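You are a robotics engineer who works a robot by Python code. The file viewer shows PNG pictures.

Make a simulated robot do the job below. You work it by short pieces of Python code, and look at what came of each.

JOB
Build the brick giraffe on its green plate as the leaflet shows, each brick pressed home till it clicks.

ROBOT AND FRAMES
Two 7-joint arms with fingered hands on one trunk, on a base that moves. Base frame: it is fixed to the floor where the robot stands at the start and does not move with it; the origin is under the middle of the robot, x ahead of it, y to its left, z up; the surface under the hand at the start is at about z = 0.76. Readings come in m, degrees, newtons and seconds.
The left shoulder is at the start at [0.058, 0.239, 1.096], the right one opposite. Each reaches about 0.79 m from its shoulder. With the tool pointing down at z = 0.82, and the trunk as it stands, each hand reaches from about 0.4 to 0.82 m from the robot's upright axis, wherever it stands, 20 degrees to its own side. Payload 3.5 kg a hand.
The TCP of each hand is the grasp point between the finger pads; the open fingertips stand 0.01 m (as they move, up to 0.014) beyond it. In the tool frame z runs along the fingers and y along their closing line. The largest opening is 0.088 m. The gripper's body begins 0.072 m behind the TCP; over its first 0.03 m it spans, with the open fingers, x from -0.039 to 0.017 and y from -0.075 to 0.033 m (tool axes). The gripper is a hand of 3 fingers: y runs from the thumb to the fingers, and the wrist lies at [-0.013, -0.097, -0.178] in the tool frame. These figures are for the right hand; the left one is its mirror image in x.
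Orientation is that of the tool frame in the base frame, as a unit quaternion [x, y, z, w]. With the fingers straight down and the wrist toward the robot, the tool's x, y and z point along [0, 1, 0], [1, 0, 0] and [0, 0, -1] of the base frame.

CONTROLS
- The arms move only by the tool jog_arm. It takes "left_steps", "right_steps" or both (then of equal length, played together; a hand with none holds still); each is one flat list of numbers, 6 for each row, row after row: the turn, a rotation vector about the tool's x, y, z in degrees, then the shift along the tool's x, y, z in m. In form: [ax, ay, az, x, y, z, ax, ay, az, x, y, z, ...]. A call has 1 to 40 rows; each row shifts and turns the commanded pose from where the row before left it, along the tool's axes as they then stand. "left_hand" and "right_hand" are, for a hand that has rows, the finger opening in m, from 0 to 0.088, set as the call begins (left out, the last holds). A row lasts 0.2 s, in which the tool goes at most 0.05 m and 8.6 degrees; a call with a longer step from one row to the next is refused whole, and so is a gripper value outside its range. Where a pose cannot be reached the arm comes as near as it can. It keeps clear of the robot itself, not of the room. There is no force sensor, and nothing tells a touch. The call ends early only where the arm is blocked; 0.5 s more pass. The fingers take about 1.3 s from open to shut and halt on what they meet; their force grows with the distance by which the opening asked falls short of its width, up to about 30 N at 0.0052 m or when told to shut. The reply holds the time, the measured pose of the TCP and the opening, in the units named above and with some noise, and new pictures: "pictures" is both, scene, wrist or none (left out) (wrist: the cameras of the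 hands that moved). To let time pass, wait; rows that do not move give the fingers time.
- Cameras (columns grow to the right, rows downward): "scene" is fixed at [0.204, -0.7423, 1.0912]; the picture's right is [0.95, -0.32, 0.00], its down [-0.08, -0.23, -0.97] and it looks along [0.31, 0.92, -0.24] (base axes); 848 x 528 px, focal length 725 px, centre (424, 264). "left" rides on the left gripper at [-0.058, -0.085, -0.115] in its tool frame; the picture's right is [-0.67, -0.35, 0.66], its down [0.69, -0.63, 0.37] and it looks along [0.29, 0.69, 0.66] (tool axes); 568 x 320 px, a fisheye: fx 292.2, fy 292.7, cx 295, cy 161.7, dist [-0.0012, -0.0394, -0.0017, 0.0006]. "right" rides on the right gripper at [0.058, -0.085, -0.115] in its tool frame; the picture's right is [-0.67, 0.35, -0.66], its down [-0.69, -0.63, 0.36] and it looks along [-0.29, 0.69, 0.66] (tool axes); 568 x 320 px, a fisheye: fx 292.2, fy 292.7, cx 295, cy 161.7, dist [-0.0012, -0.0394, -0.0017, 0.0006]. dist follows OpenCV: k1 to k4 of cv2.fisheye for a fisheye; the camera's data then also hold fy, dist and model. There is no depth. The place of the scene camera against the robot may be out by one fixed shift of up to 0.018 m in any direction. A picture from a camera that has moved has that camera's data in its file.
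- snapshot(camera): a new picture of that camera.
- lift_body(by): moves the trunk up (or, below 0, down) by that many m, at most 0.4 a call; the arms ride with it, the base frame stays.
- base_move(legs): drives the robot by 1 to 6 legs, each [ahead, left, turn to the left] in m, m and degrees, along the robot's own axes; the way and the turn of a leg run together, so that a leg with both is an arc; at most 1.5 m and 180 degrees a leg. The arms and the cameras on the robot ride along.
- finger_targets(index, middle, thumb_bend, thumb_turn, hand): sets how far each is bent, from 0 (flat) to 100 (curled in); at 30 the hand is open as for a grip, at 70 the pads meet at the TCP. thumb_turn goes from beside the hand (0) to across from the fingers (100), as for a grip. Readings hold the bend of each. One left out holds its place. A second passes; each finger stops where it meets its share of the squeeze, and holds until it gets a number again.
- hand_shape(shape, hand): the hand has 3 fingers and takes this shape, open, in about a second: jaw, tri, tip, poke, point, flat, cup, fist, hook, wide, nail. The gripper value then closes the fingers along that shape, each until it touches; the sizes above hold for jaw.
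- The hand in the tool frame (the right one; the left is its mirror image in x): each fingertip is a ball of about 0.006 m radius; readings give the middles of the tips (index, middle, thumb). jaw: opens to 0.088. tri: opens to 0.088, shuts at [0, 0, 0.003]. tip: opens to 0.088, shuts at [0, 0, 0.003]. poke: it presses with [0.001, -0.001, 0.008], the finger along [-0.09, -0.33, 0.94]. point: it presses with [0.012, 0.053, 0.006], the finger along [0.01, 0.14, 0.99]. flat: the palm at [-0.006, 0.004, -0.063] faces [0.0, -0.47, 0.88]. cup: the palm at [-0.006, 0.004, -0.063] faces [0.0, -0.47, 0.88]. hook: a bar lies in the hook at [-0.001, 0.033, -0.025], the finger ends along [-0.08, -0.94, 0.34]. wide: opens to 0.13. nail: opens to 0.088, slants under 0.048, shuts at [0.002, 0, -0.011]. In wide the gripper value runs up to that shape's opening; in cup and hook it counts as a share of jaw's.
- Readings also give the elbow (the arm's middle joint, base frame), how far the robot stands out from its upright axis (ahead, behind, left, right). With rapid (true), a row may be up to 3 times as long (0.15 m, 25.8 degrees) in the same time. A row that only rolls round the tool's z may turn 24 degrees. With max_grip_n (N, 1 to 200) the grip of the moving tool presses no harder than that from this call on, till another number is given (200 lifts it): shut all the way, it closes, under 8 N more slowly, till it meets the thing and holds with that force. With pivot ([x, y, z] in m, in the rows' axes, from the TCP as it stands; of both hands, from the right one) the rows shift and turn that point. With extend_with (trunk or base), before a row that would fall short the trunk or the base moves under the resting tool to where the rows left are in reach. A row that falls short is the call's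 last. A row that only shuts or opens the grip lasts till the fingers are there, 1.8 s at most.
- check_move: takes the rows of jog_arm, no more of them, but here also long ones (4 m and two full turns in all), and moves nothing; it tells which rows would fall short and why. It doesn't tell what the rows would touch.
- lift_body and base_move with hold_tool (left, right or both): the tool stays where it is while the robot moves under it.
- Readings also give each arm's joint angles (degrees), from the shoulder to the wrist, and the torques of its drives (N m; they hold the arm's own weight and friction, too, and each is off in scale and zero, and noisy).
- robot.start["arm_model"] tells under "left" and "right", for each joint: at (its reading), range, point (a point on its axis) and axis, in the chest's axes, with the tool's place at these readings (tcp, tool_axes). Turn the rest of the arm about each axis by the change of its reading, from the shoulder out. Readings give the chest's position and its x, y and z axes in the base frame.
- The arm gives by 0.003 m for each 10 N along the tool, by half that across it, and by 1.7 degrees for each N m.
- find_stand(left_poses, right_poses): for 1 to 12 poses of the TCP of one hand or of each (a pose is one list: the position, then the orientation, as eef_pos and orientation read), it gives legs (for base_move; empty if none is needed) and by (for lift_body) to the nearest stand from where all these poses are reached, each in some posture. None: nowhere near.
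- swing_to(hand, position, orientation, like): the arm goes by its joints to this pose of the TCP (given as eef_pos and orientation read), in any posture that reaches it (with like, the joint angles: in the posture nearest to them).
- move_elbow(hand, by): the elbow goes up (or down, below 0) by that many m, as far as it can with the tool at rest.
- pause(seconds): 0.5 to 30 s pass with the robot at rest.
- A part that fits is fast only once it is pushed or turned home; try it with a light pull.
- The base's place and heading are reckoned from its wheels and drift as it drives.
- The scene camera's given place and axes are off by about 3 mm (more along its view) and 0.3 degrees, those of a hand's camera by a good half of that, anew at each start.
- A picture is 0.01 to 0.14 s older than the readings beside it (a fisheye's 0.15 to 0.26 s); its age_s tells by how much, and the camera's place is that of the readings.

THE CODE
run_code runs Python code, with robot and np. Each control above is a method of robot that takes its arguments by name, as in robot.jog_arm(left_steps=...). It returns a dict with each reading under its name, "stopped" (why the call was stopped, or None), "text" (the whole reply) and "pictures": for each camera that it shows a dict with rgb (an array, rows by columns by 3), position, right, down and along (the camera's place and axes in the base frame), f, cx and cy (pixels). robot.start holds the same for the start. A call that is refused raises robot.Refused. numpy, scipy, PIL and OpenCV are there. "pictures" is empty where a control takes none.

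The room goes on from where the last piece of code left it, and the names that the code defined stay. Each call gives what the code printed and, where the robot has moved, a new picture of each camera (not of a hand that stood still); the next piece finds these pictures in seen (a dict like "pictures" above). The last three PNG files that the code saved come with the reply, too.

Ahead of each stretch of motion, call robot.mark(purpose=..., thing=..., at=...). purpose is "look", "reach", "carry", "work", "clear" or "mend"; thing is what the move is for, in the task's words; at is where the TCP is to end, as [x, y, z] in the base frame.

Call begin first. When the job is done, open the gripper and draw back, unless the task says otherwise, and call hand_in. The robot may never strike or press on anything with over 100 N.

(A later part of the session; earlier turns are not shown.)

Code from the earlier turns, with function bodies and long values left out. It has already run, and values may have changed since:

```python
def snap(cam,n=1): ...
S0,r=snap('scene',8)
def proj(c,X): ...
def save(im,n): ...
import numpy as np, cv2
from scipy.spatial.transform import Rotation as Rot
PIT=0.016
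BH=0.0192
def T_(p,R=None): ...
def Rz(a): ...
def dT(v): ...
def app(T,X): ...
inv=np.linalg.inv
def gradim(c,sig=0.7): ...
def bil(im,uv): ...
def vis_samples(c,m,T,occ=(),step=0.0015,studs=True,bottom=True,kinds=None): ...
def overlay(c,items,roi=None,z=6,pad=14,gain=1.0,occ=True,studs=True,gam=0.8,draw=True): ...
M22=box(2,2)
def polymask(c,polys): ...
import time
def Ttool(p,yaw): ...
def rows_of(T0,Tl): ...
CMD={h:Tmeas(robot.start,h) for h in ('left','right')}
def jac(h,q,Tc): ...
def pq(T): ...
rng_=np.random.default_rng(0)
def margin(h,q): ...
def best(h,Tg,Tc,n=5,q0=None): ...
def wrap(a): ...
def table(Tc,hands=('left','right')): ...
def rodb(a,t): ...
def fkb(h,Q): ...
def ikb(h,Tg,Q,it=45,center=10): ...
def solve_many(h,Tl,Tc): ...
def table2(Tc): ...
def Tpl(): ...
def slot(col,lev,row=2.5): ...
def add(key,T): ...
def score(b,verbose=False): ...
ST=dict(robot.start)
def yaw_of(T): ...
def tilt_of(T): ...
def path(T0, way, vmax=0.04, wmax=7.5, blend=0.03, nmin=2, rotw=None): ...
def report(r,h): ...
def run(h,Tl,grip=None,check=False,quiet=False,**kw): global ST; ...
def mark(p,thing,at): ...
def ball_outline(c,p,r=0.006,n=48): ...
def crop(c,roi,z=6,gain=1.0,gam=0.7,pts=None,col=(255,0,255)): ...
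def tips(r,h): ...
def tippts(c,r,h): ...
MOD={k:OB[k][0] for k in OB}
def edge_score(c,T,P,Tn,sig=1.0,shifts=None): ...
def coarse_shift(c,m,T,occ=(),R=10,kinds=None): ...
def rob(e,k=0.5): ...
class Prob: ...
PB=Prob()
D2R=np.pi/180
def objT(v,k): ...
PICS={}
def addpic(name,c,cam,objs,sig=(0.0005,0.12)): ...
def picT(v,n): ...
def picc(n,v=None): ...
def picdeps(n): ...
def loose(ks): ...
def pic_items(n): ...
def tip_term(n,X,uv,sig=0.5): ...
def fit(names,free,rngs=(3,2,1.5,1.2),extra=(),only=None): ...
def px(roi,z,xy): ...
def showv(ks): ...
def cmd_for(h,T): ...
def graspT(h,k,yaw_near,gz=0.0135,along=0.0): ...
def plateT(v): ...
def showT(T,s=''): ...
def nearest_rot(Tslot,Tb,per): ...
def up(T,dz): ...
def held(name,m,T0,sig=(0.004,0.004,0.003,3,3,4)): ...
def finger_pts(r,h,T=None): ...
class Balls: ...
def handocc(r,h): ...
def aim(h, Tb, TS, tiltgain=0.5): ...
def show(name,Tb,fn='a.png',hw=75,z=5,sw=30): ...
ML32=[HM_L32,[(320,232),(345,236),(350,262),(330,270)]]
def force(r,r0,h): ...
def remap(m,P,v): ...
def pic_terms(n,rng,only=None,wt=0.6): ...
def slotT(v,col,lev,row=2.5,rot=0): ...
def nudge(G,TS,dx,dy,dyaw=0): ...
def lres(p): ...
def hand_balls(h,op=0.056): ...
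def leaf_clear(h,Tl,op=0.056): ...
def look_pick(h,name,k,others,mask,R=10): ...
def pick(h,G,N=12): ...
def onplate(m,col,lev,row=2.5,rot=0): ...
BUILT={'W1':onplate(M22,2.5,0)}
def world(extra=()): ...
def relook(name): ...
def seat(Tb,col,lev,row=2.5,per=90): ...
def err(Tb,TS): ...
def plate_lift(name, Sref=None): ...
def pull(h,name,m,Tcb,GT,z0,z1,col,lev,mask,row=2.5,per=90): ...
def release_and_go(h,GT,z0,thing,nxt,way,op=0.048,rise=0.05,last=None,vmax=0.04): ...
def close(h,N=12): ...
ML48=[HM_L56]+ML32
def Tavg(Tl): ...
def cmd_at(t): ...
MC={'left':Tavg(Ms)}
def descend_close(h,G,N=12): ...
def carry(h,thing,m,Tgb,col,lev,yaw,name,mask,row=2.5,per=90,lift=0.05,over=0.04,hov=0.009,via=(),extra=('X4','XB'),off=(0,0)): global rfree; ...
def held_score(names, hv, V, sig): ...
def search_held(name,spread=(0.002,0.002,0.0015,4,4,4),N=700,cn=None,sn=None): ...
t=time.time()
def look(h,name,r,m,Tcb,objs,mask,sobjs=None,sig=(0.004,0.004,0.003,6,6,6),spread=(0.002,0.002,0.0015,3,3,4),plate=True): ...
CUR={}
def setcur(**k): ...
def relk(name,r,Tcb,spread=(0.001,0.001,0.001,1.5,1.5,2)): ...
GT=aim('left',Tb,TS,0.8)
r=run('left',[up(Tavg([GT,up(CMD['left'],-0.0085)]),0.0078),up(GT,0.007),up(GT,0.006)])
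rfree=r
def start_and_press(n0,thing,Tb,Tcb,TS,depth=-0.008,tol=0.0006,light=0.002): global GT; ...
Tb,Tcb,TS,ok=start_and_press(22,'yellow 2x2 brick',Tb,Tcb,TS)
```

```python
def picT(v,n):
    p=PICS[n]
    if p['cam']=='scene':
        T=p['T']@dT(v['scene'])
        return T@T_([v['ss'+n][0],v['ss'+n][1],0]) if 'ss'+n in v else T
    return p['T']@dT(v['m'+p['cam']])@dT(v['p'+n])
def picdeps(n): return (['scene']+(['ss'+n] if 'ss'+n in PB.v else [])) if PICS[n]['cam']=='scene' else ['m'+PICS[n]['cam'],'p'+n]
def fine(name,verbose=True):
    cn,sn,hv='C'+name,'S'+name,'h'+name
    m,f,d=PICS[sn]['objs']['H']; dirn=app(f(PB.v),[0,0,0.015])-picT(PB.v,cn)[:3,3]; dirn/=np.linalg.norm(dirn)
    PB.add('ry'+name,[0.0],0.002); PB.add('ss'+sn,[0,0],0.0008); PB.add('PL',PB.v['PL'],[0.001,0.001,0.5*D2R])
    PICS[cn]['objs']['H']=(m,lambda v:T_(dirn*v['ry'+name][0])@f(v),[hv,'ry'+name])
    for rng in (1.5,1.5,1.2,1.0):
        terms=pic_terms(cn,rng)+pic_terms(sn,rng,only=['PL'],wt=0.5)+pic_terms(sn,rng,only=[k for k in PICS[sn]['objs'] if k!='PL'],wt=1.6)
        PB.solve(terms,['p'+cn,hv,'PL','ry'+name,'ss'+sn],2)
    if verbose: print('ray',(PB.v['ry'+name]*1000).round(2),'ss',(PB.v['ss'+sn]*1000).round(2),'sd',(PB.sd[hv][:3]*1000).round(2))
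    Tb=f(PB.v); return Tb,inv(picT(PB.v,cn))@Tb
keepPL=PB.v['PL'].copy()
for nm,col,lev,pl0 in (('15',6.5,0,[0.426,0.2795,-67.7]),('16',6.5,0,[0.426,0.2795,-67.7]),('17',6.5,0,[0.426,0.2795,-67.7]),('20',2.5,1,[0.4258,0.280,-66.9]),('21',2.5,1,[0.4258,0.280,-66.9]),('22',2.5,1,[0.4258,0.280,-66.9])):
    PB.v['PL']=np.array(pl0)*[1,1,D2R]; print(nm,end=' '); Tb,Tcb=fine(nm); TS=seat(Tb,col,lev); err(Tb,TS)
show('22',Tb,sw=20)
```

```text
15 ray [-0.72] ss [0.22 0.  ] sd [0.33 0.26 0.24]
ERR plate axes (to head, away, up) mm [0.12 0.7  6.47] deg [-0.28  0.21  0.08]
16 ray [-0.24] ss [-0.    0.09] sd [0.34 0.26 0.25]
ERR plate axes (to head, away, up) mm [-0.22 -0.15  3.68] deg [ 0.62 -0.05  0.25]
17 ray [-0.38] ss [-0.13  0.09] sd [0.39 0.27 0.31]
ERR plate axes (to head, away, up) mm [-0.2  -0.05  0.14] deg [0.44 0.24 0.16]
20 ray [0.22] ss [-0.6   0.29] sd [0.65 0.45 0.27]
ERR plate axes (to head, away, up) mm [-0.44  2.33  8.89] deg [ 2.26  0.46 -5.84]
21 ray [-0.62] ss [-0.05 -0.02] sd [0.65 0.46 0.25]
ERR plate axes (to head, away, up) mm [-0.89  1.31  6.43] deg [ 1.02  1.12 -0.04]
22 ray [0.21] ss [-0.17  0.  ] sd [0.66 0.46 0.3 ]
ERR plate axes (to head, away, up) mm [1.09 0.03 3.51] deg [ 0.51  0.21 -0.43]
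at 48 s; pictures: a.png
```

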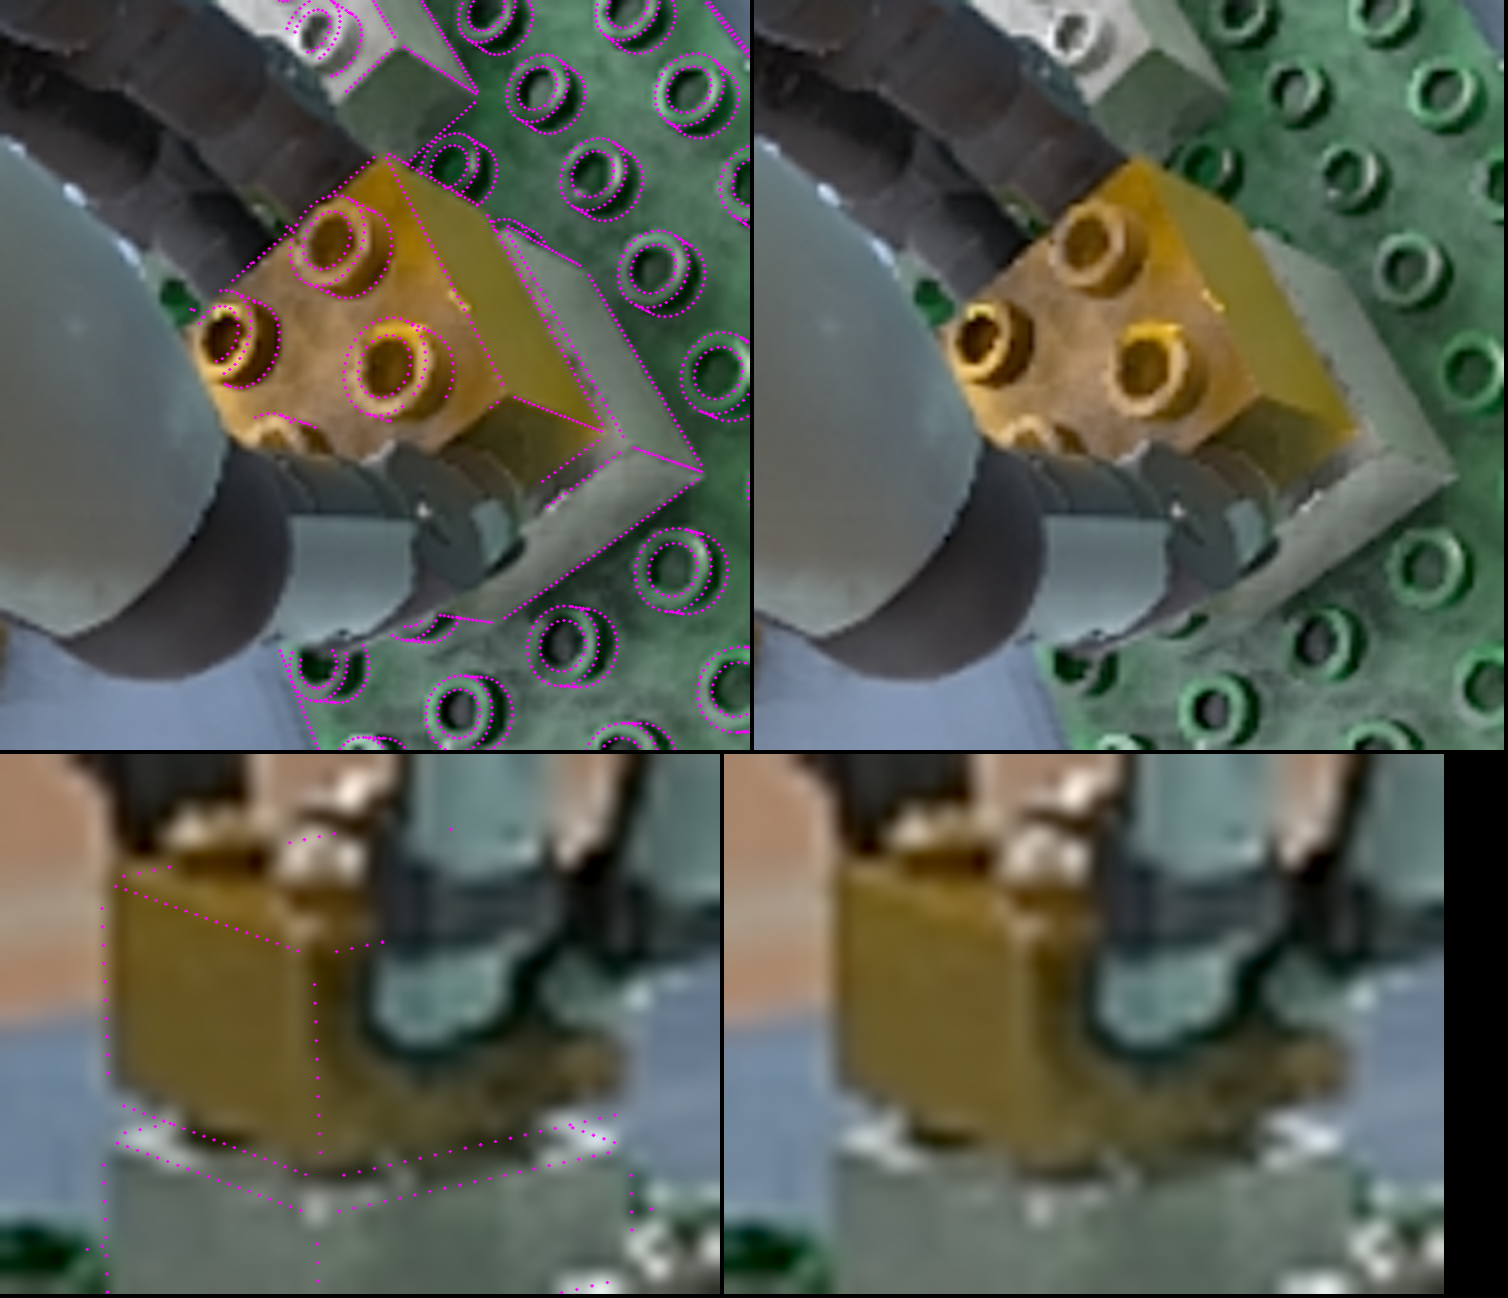

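```python
def pnudge(G,dx,dy,dyaw=0,about=None):
    R=plateT(PB.v)[:3,:3]; c=G[:3,3] if about is None else about
    return T_(R@[dx,dy,0])@T_(c)@T_([0,0,0],Rz(dyaw))@T_(-c)@G
def relk(name,r,Tcb,spread=(0.001,0.001,0.001,1.5,1.5,2)):
    look(CUR['h'],name,r,CUR['m'],Tcb,world(CUR.get('extra',('X4','XB'))),CUR['mask'],sobjs=world(),spread=spread); Tb,Tcb=fine(name)
    TS=seat(Tb,CUR['col'],CUR['lev'],CUR['row'],CUR['per']); d,w=err(Tb,TS); return Tb,Tcb,TS,d,w
G0=GT; GT=pnudge(GT,-0.0009,0.0003)
r=run('left',[up(G0,0.0035),up(GT,0.004),up(GT,0.003),up(GT,0.002)]); print(force(r,rfree,'left'))
Tb,Tcb,TS,d,w=relk('23',r,Tcb); show('23',Tb,sw=20)
```

```text
left t=49.4 stopped=None pos=[0.4134 0.3058 0.8048] yaw=-65.17 tilt=[-0.52 -0.82] meas-cmd=[0.3 1.  2.8]mm grip=0.0243
   q [11.7, 61.3, -0.1, 115.6, 112.3, -86.1, -15.1] elbow [0.1176, 0.5023, 0.9414] tq [4.13, 9.63, 3.55, 2.12, 0.06, -0.11, 0.09]
[1.2192 0.2388 3.7631]
edge score 5.4 -> 5.73
pC23 [ 0.22 -0.55  0.9 ] [ 0.08 -0.01  0.01]
PL [0.4259 0.2797] -66.77
ray [0.01] ss [-0.04  0.09] sd [0.66 0.46 0.3 ]
ERR plate axes (to head, away, up) mm [-0.05  0.23  2.83] deg [0.13 0.18 0.21]
at 49 s; pictures: scene, a.png
```

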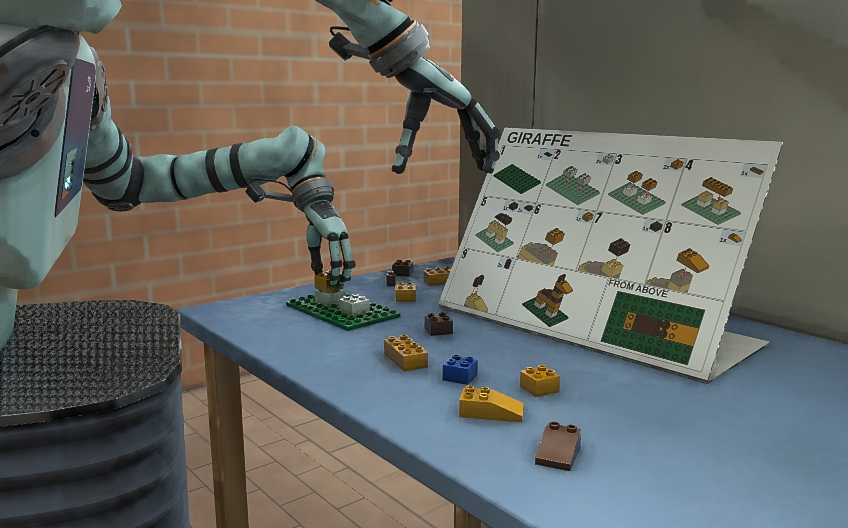

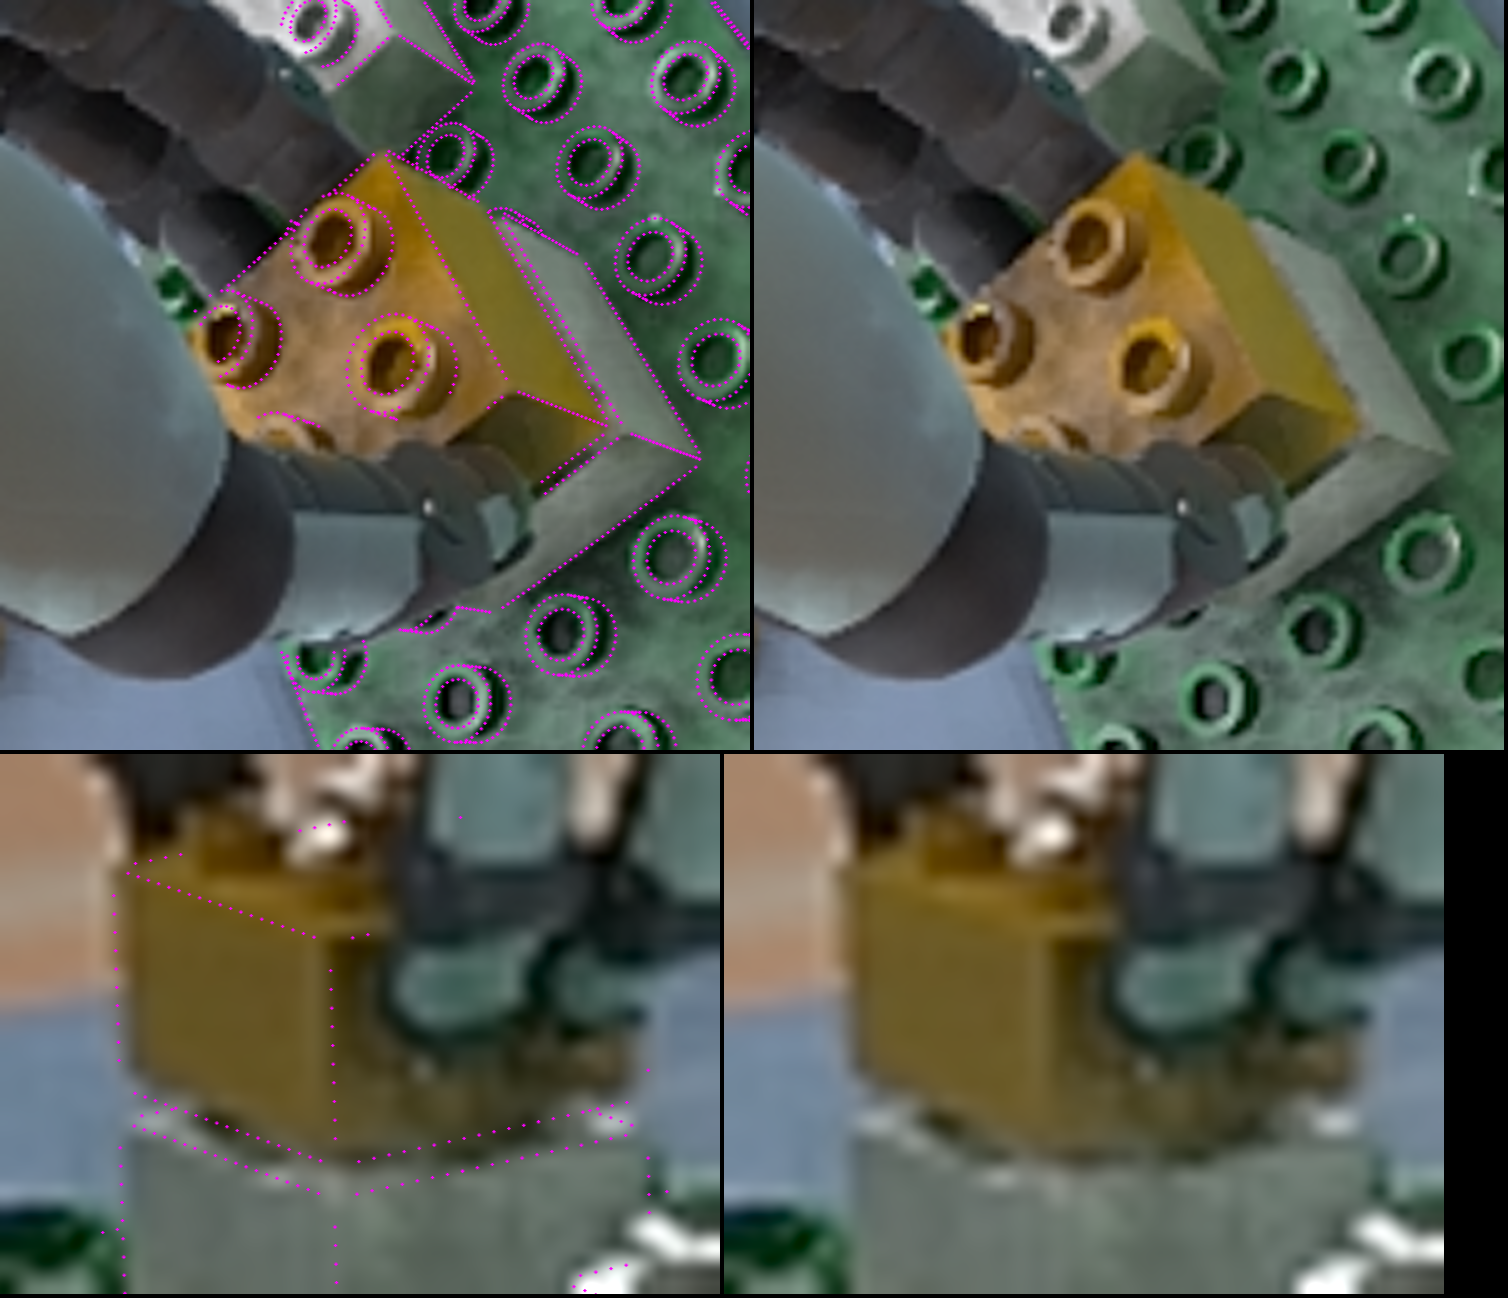

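```python
def press(name,Tcb,z0,depth):
    h=CUR['h']; n=int(np.ceil((z0-depth)/0.0025)); r=run(h,[up(GT,q) for q in np.linspace(z0,depth,n+1)[1:]]); print('force',force(r,rfree,h),r[h+'_fingertips'])
    out=relk(name,r,Tcb); show(name,out[0],sw=22); return out
Tb,Tcb,TS,d,w=press('24',Tcb,0.002,-0.009)
```

```text
left t=50.7 stopped=None pos=[0.413  0.3044 0.7998] yaw=-65.17 tilt=[-0.52 -0.82] meas-cmd=[-0.1 -0.4  8.8]mm grip=0.026
   q [11.6, 60.5, -0.7, 115.0, 111.4, -85.7, -15.8] elbow [0.1174, 0.4999, 0.9369] tq [0.64, 7.37, -0.06, 0.67, -0.42, -0.76, -0.06]
force [-0.28    3.4052 16.7873] [[-0.0052, 0.0149, 0.0031], [0.0089, 0.0163, 0.0029], [0.0, -0.0234, 0.0023]]
edge score 3.92 -> 6.19
pC24 [ 0.61 -0.46  1.79] [ 0.08 -0.02 -0.01]
PL [0.426  0.2796] -66.8
ray [0.11] ss [-0.04  0.28] sd [0.66 0.47 0.26]
ERR plate axes (to head, away, up) mm [-0.11  0.17  0.07] deg [ 0.85 -0.58  0.16]
at 51 s; pictures: scene, left, a.png
```

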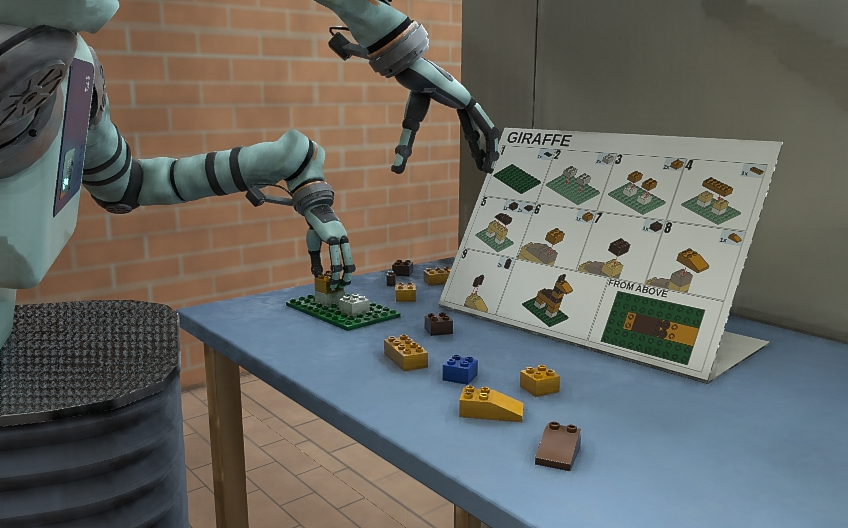

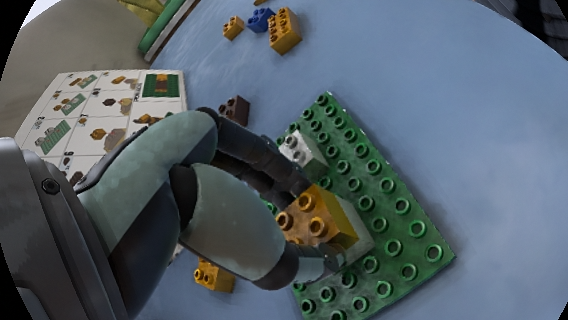

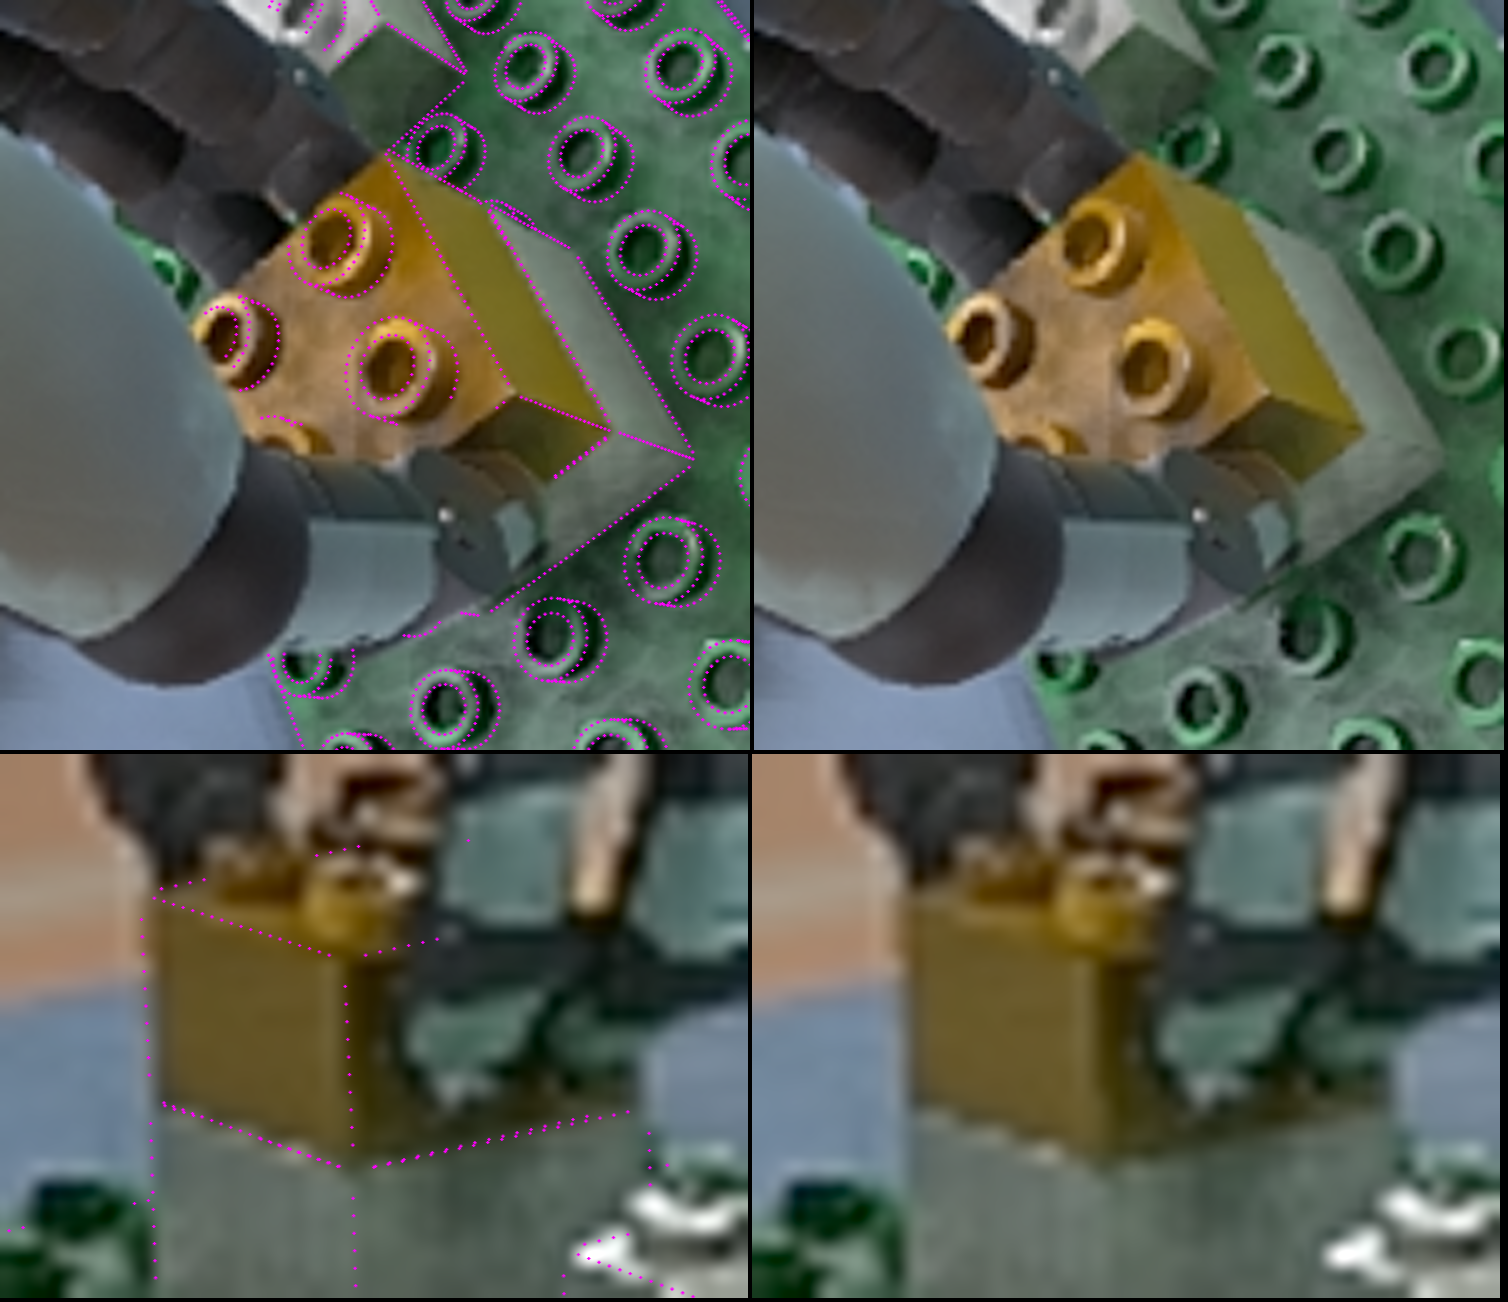

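```python
def neutral(h,name):
    # command height (over GT) at which the seated brick is unloaded
    Tb=PICS['S'+name]['objs']['H'][1](PB.v); Tcb=inv(picT(PB.v,'C'+name))@Tb
    return float(Tb[2,3]-(GT@MC[h]@Tcb)[2,3])
z0=neutral('left','24'); print(z0)
mark('work','yellow 2x2 brick (light pull)',up(GT,z0+0.003))
Tb=pull('left','25',M22,Tcb,GT,z0,z0+0.003,2.5,1,ML32)
fit(['C20','C21','C22','C23','C24','L3','C4'],['Yb'],(2,),only=['Yb'])
for yw in (-17,-107):
    G=graspT('left','Yb',yw,gz=0.0135); pl=path(CMD['left'],[up(GT,0.04),up(G,0.075),up(G,0.02)],blend=0.02)+[G]; print(yw,leaf_clear('left',pl,0.048)); run('left',pl,check=True)
```

```text
-0.0037972126297139974
force [ 1.5528 -0.8788 -2.0163]
ERR plate axes (to head, away, up) mm [ 0.1   0.23 -0.26] deg [ 0.95 -0.37  0.37]
lift [0.11 0.17 0.06] [-0.15 -0.21  0.05]
-17 0.023
13 rows: every row is in reach
left fingertips at the last pose, as now bent (base frame): [[0.549, 0.303, 0.777], [0.554, 0.316, 0.777], [0.513, 0.318, 0.778]]
-107 0.038
12 rows: every row is in reach
left fingertips at the last pose, as now bent (base frame): [[0.525, 0.3, 0.777], [0.538, 0.295, 0.777], [0.54, 0.336, 0.778]]
at 51 s; pictures: scene
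```

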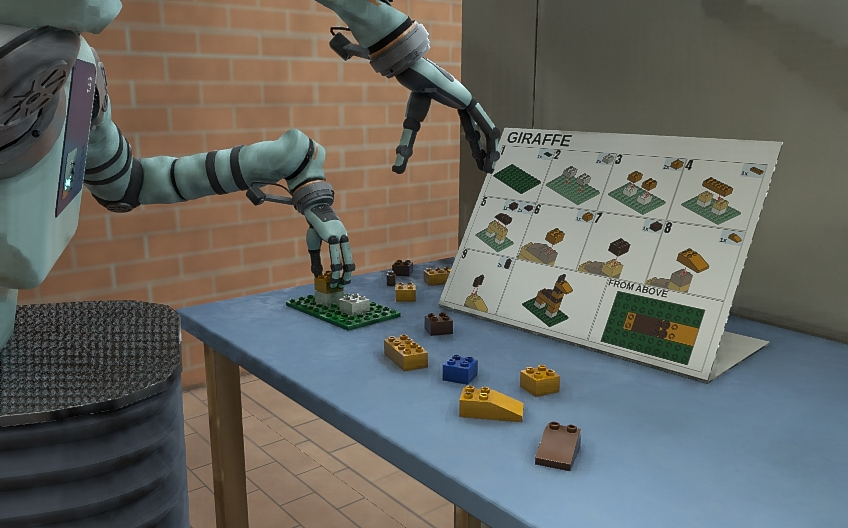

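```python
def pull(h,name,m,Tcb,GT,zs,col,lev,mask,row=2.5,per=90):
    r=run(h,[up(GT,z) for z in zs],quiet=True); print('force',force(r,rfree,h))
    C,_=snap(h,5); S,_=snap('scene',2); C['mask']=polymask(C,mask); S['mask']=S0['mask']
    o=world(); addpic('C'+name,C,h,o,sig=(0.003,0.7)); T0=picT(PB.v,'C'+name)@Tcb; o['H']=held('h'+name,m,T0,(0.004,0.004,0.004,1.5,1.5,2))
    so=world(); so['F']=handocc(r,h); so['H']=o['H']; addpic('S'+name,S,'scene',so)
    ks=[k for k in o if k!='H']; fit(['C'+name],['pC'+name],(4,3,3,2),only=ks)
    D=inv(T0)@picT(PB.v,'C'+name)@Tcb; PB.v['h'+name]=np.r_[D[:3,3],Rot.from_matrix(D[:3,:3]).as_rotvec()]; PB.mean['h'+name]=PB.v['h'+name].copy()
    fit(['C'+name],['pC'+name,'h'+name],(3,2,1.5,1.2,1.2)); Tb=T0@dT(PB.v['h'+name]); d,w=err(Tb,seat(Tb,col,lev,row,per)); plate_lift(name)
    Tl=plateT(PB.v)@dT(PB.v['lift']); rise=app(Tl,[(col-4.5)*PIT,0,0])[2]-PB.v['zt'][0]; print('plate rise under the brick mm',round(rise*1000,2))
    return Tb,d,rise
Tb,d,rise=pull('left','26',M22,Tcb,GT,[z0+0.0055],2.5,1,ML32)
save(np.vstack([crop(PICS['S24']['c'],(280,265,410,335),9),crop(PICS['S26']['c'],(280,265,410,335),9)]),'b.png')
```

```text
force [ 0.699  -1.2243 -1.5765]
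ERR plate axes (to head, away, up) mm [ 0.26  0.15 -0.25] deg [ 1.38 -0.58  0.3 ]
lift [0.2  0.27 2.  ] [0.31 0.07 0.05]
plate rise under the brick mm 2.04
at 52 s; pictures: scene, b.png
```

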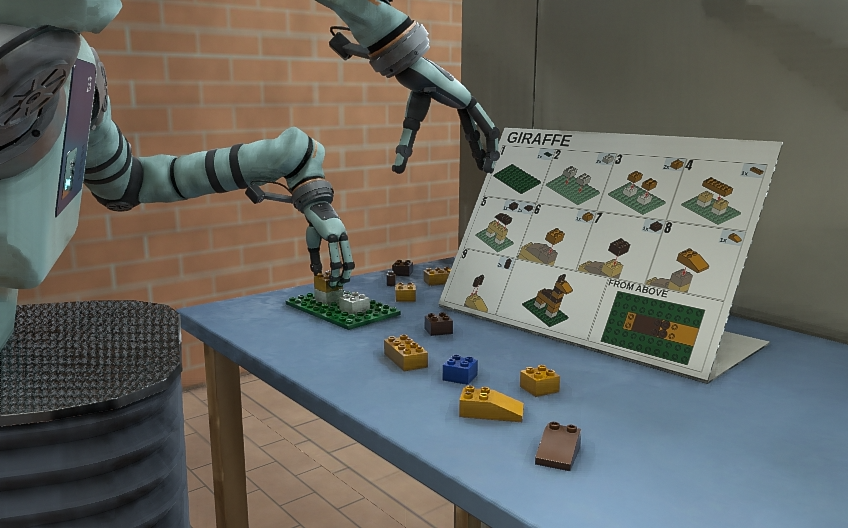

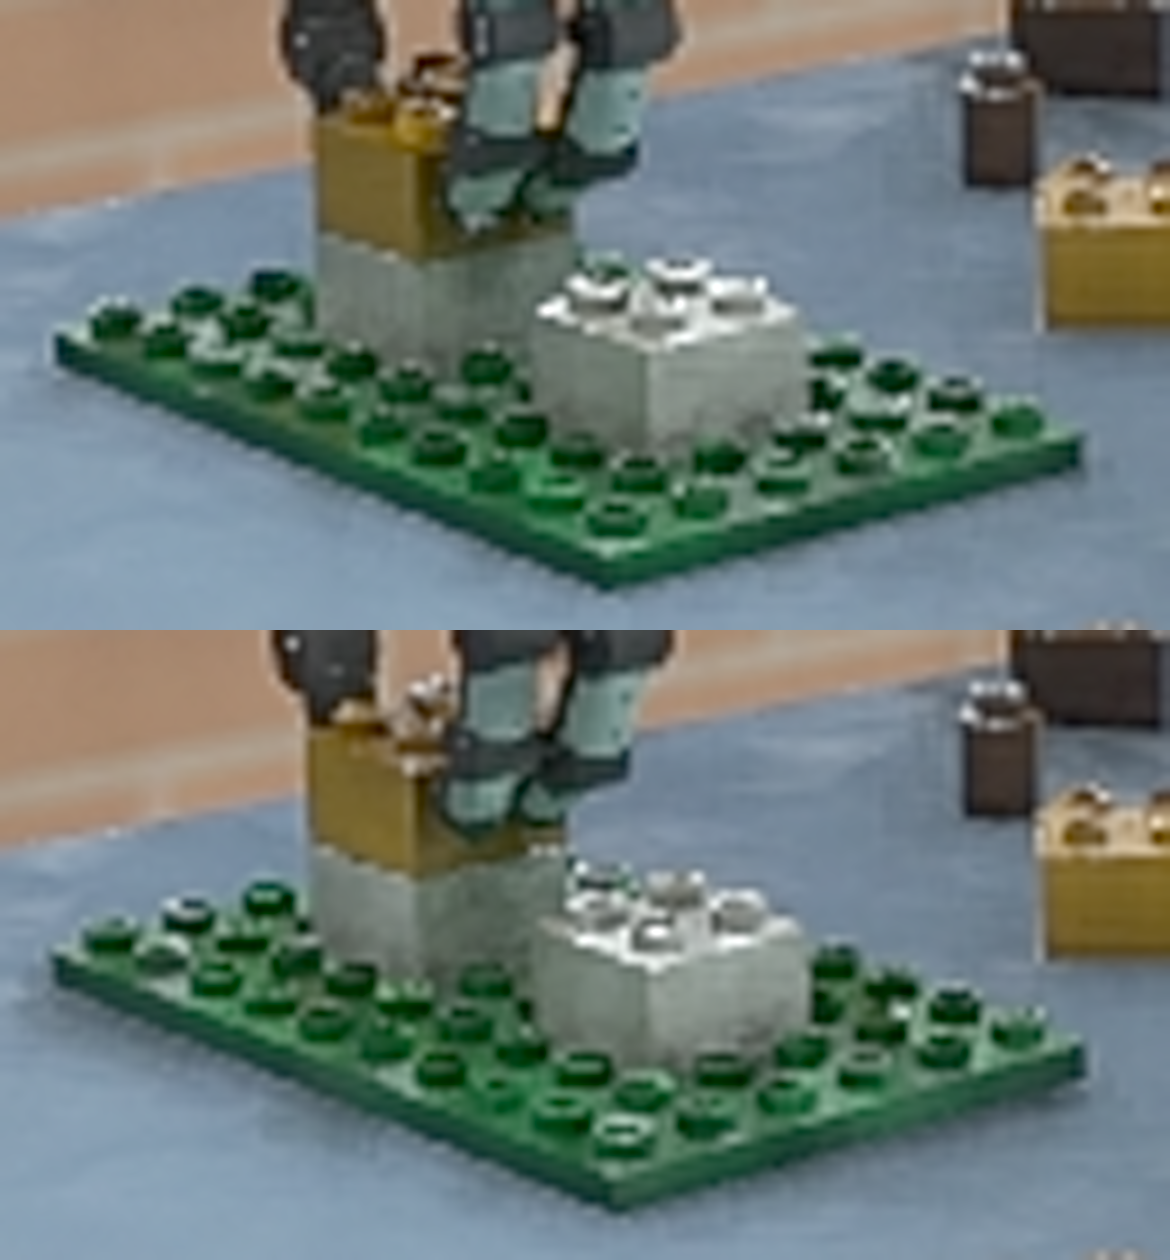

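```python
BUILT['Ya']=onplate(M22,2.5,1); showv(['Yb'])
G=graspT('left','Yb',-107,gz=0.0135); Gc=cmd_for('left',G)
r=release_and_go('left',GT,z0+0.0015,'yellow 2x2 brick','second yellow 2x2 brick',[up(Gc,0.07),up(Gc,0.022)],rise=0.04)
def look_pick(h,name,k,mask,ref=True):
    C,_=snap(h,5); S,_=snap('scene',2); C['mask']=polymask(C,mask); n='C'+name; old=PB.v[k].copy()
    S['mask']=S0['mask']; so=world(); so['F']=handocc(ST,h); addpic('S'+name,S,'scene',so)
    PB.add('PL',PB.v['PL'],[0.002,0.002,1.5*D2R]); fit(['S'+name],['PL'],(2,1.5,1.2)); showv(['PL'])
    addpic(n,C,h,loose([k]),sig=(0.0012,0.12))
    sh,sc=coarse_shift(picc(n),MOD[k],objT(PB.v,k),R=6); print('shift',sh)
    PB.add(k,old,[0.001,0.001,3*D2R])
    X=app(objT(PB.v,k),[[0,0,BH]]); PB.solve([tip_term(n,X,proj(picc(n),X)+sh,0.05)],[k,'p'+n],3)
    fit([n],[k,'p'+n],(3,2,2,1.5,1.2)); showv([k,'p'+n])
    Tg=picT(PB.v,n)@inv(MC[h]); print('true-cmd mm',((Tg[:3,3]-CMD[h][:3,3])*1000).round(1)); showT(inv(Tg)@objT(PB.v,k),'brick in tool')
    save(overlay(picc(n),pic_items(n),z=5,pad=40),'a.png'); return n
n=look_pick('left','27','Yb',ML48)
```

```text
Yb [0.5355 0.3129] -16.59
leaflet clearance 0.044
left t=56.6 stopped=None pos=[0.5349 0.3145 0.8002] yaw=-106.21 tilt=[ 0.11 -0.02] meas-cmd=[0.1 1.1 2.4]mm grip=0.047
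   q [52.1, 51.1, -22.8, 67.1, 136.6, -121.9, -48.9] elbow [0.2869, 0.4281, 0.9643] tq [11.27, 9.68, 5.1, 3.06, 0.26, 0.24, 0.07]
PL [0.4259 0.2808] -66.06
shift [3.  3.5]
Yb [0.5359 0.3133] -16.69
pC27 [-1.1  -1.39 -0.71] [ 0.04 -0.03  0.  ]
true-cmd mm [ 0.4 -0.1  0.8]
brick in tool [ 0.69 -0.1  37.46] [179.95   0.34   0.17]
at 57 s; pictures: scene, left, a.png
```

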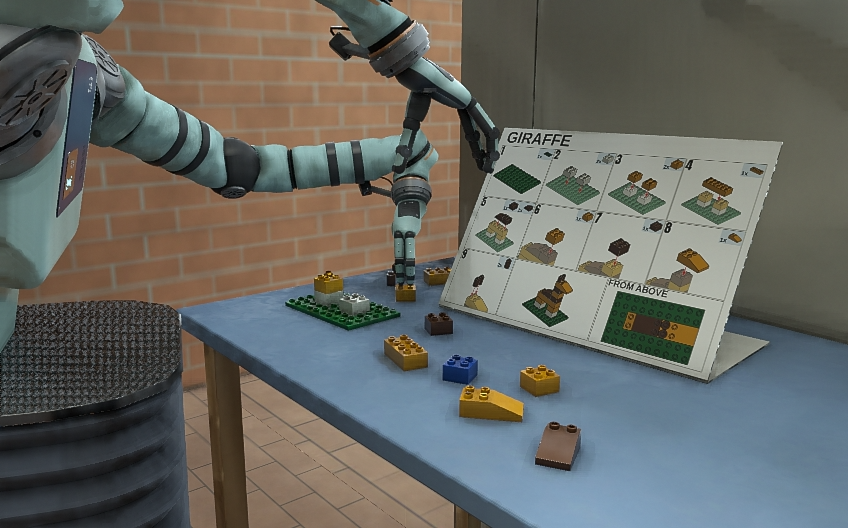

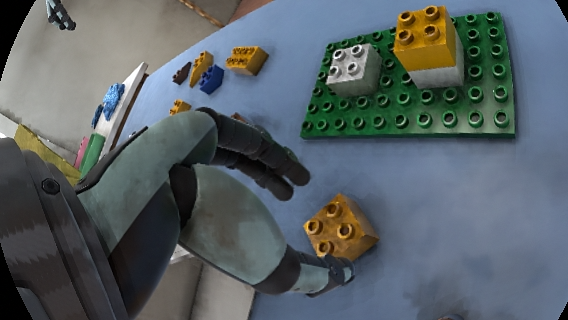

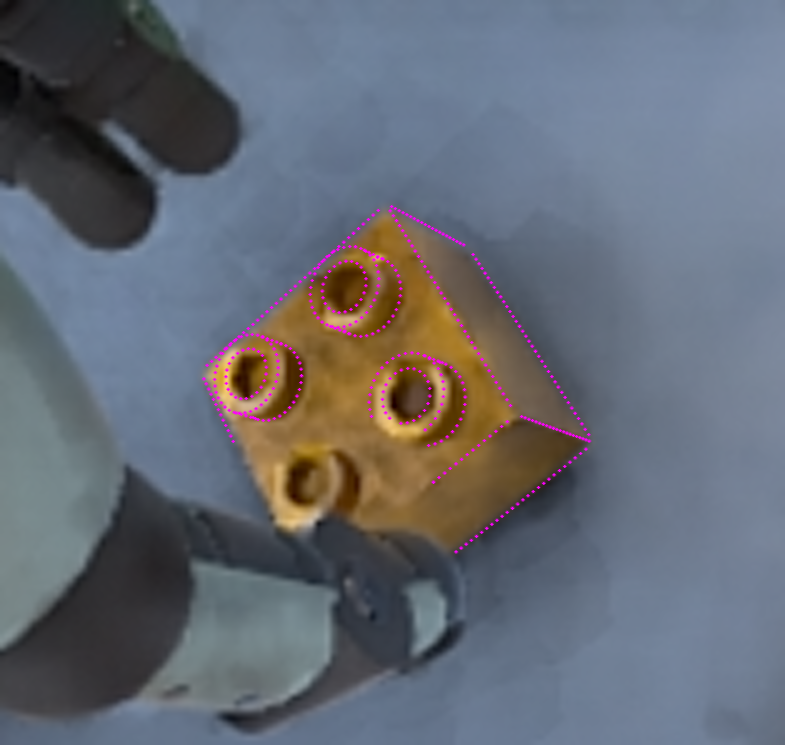

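```python
def carry(h,thing,m,Tgb,col,lev,yaw,name,mask,row=2.5,per=90,lift=0.05,over=0.04,hov=0.009,via=(),extra=('X4','XB'),off=(0,0)):
    global rfree
    setcur(h=h,m=m,mask=mask,col=col,lev=lev,row=row,per=per,extra=extra)
    TS=seat(Ttool([0,0,0],yaw)@Tgb,col,lev,row,per); GT=T_(plateT(PB.v)[:3,:3]@[off[0],off[1],0])@TS@inv(Tgb)
    mark('carry',thing,GT); A=up(CMD[h],lift); B=up(GT,over)
    pl=path(CMD[h],[A]+list(via)+[B,up(GT,hov)],vmax=0.04,blend=0.02); c=leaf_clear(h,pl,0.032); print('leaflet clearance',c); assert c>0.008
    ck=robot.check_move(**{h+'_steps':rows_of(CMD[h],pl)}); assert 'short' not in ck['text'],ck['text']
    r=run(h,pl); rfree=r; print(r[h+'_fingertips'])
    Tb,Tcb,TS,d,w=relk(name,r,inv(MC[h])@Tgb,spread=(0.002,0.002,0.0015,3,3,4)); show(name,Tb); return Tb,Tcb,TS
TGB22=T_([0.0003,-0.0025,0.0148],np.diag([1,-1,-1.]))
G=graspT('left','Yb',-107,gz=0.0137)
r=descend_close('left',G)
Tb,Tcb,TS=carry('left','second yellow 2x2 brick',M22,TGB22,6.5,1,-66,'28',ML32,lift=0.062,over=0.035)
```

```text
left t=58.9 stopped=None pos=[0.5348 0.316  0.7787] yaw=-106.68 tilt=[-0.02 -0.11] meas-cmd=[-0.4  2.1  2.7]mm grip=0.0268
   q [51.3, 49.0, -22.5, 64.2, 133.7, -121.0, -52.6] elbow [0.2849, 0.4228, 0.9574] tq [11.72, 8.62, 4.63, 2.76, 0.32, 0.19, -0.01]
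[[-0.0056, 0.0175, 0.0038], [0.0085, 0.0192, 0.0032], [-0.0001, -0.0213, 0.0032]]
leaflet clearance 0.041
left t=61.5 stopped=None pos=[0.4393 0.2508 0.8128] yaw=-65.87 tilt=[ 0.21 -0.42] meas-cmd=[-0.2  1.4  2.6]mm grip=0.026
   q [23.1, 58.8, -10.5, 116.8, 105.7, -85.3, -6.1] elbow [0.1629, 0.4848, 0.933] tq [6.47, 8.49, 5.3, 2.68, 0.18, 0.37, 0.01]
[[-0.0056, 0.0175, 0.0038], [0.0085, 0.0192, 0.0032], [0.0003, -0.0212, 0.0021]]
edge score 4.24 -> 5.41
pC28 [-0.05 -1.62  0.17] [ 0.09 -0.05 -0.08]
PL [0.426  0.2807] -66.01
ray [0.38] ss [0.51 0.35] sd [0.41 0.62 0.24]
ERR plate axes (to head, away, up) mm [0.47 2.03 9.74] deg [ 0.8   0.55 -0.86]
at 62 s; pictures: scene, left, a.png
```

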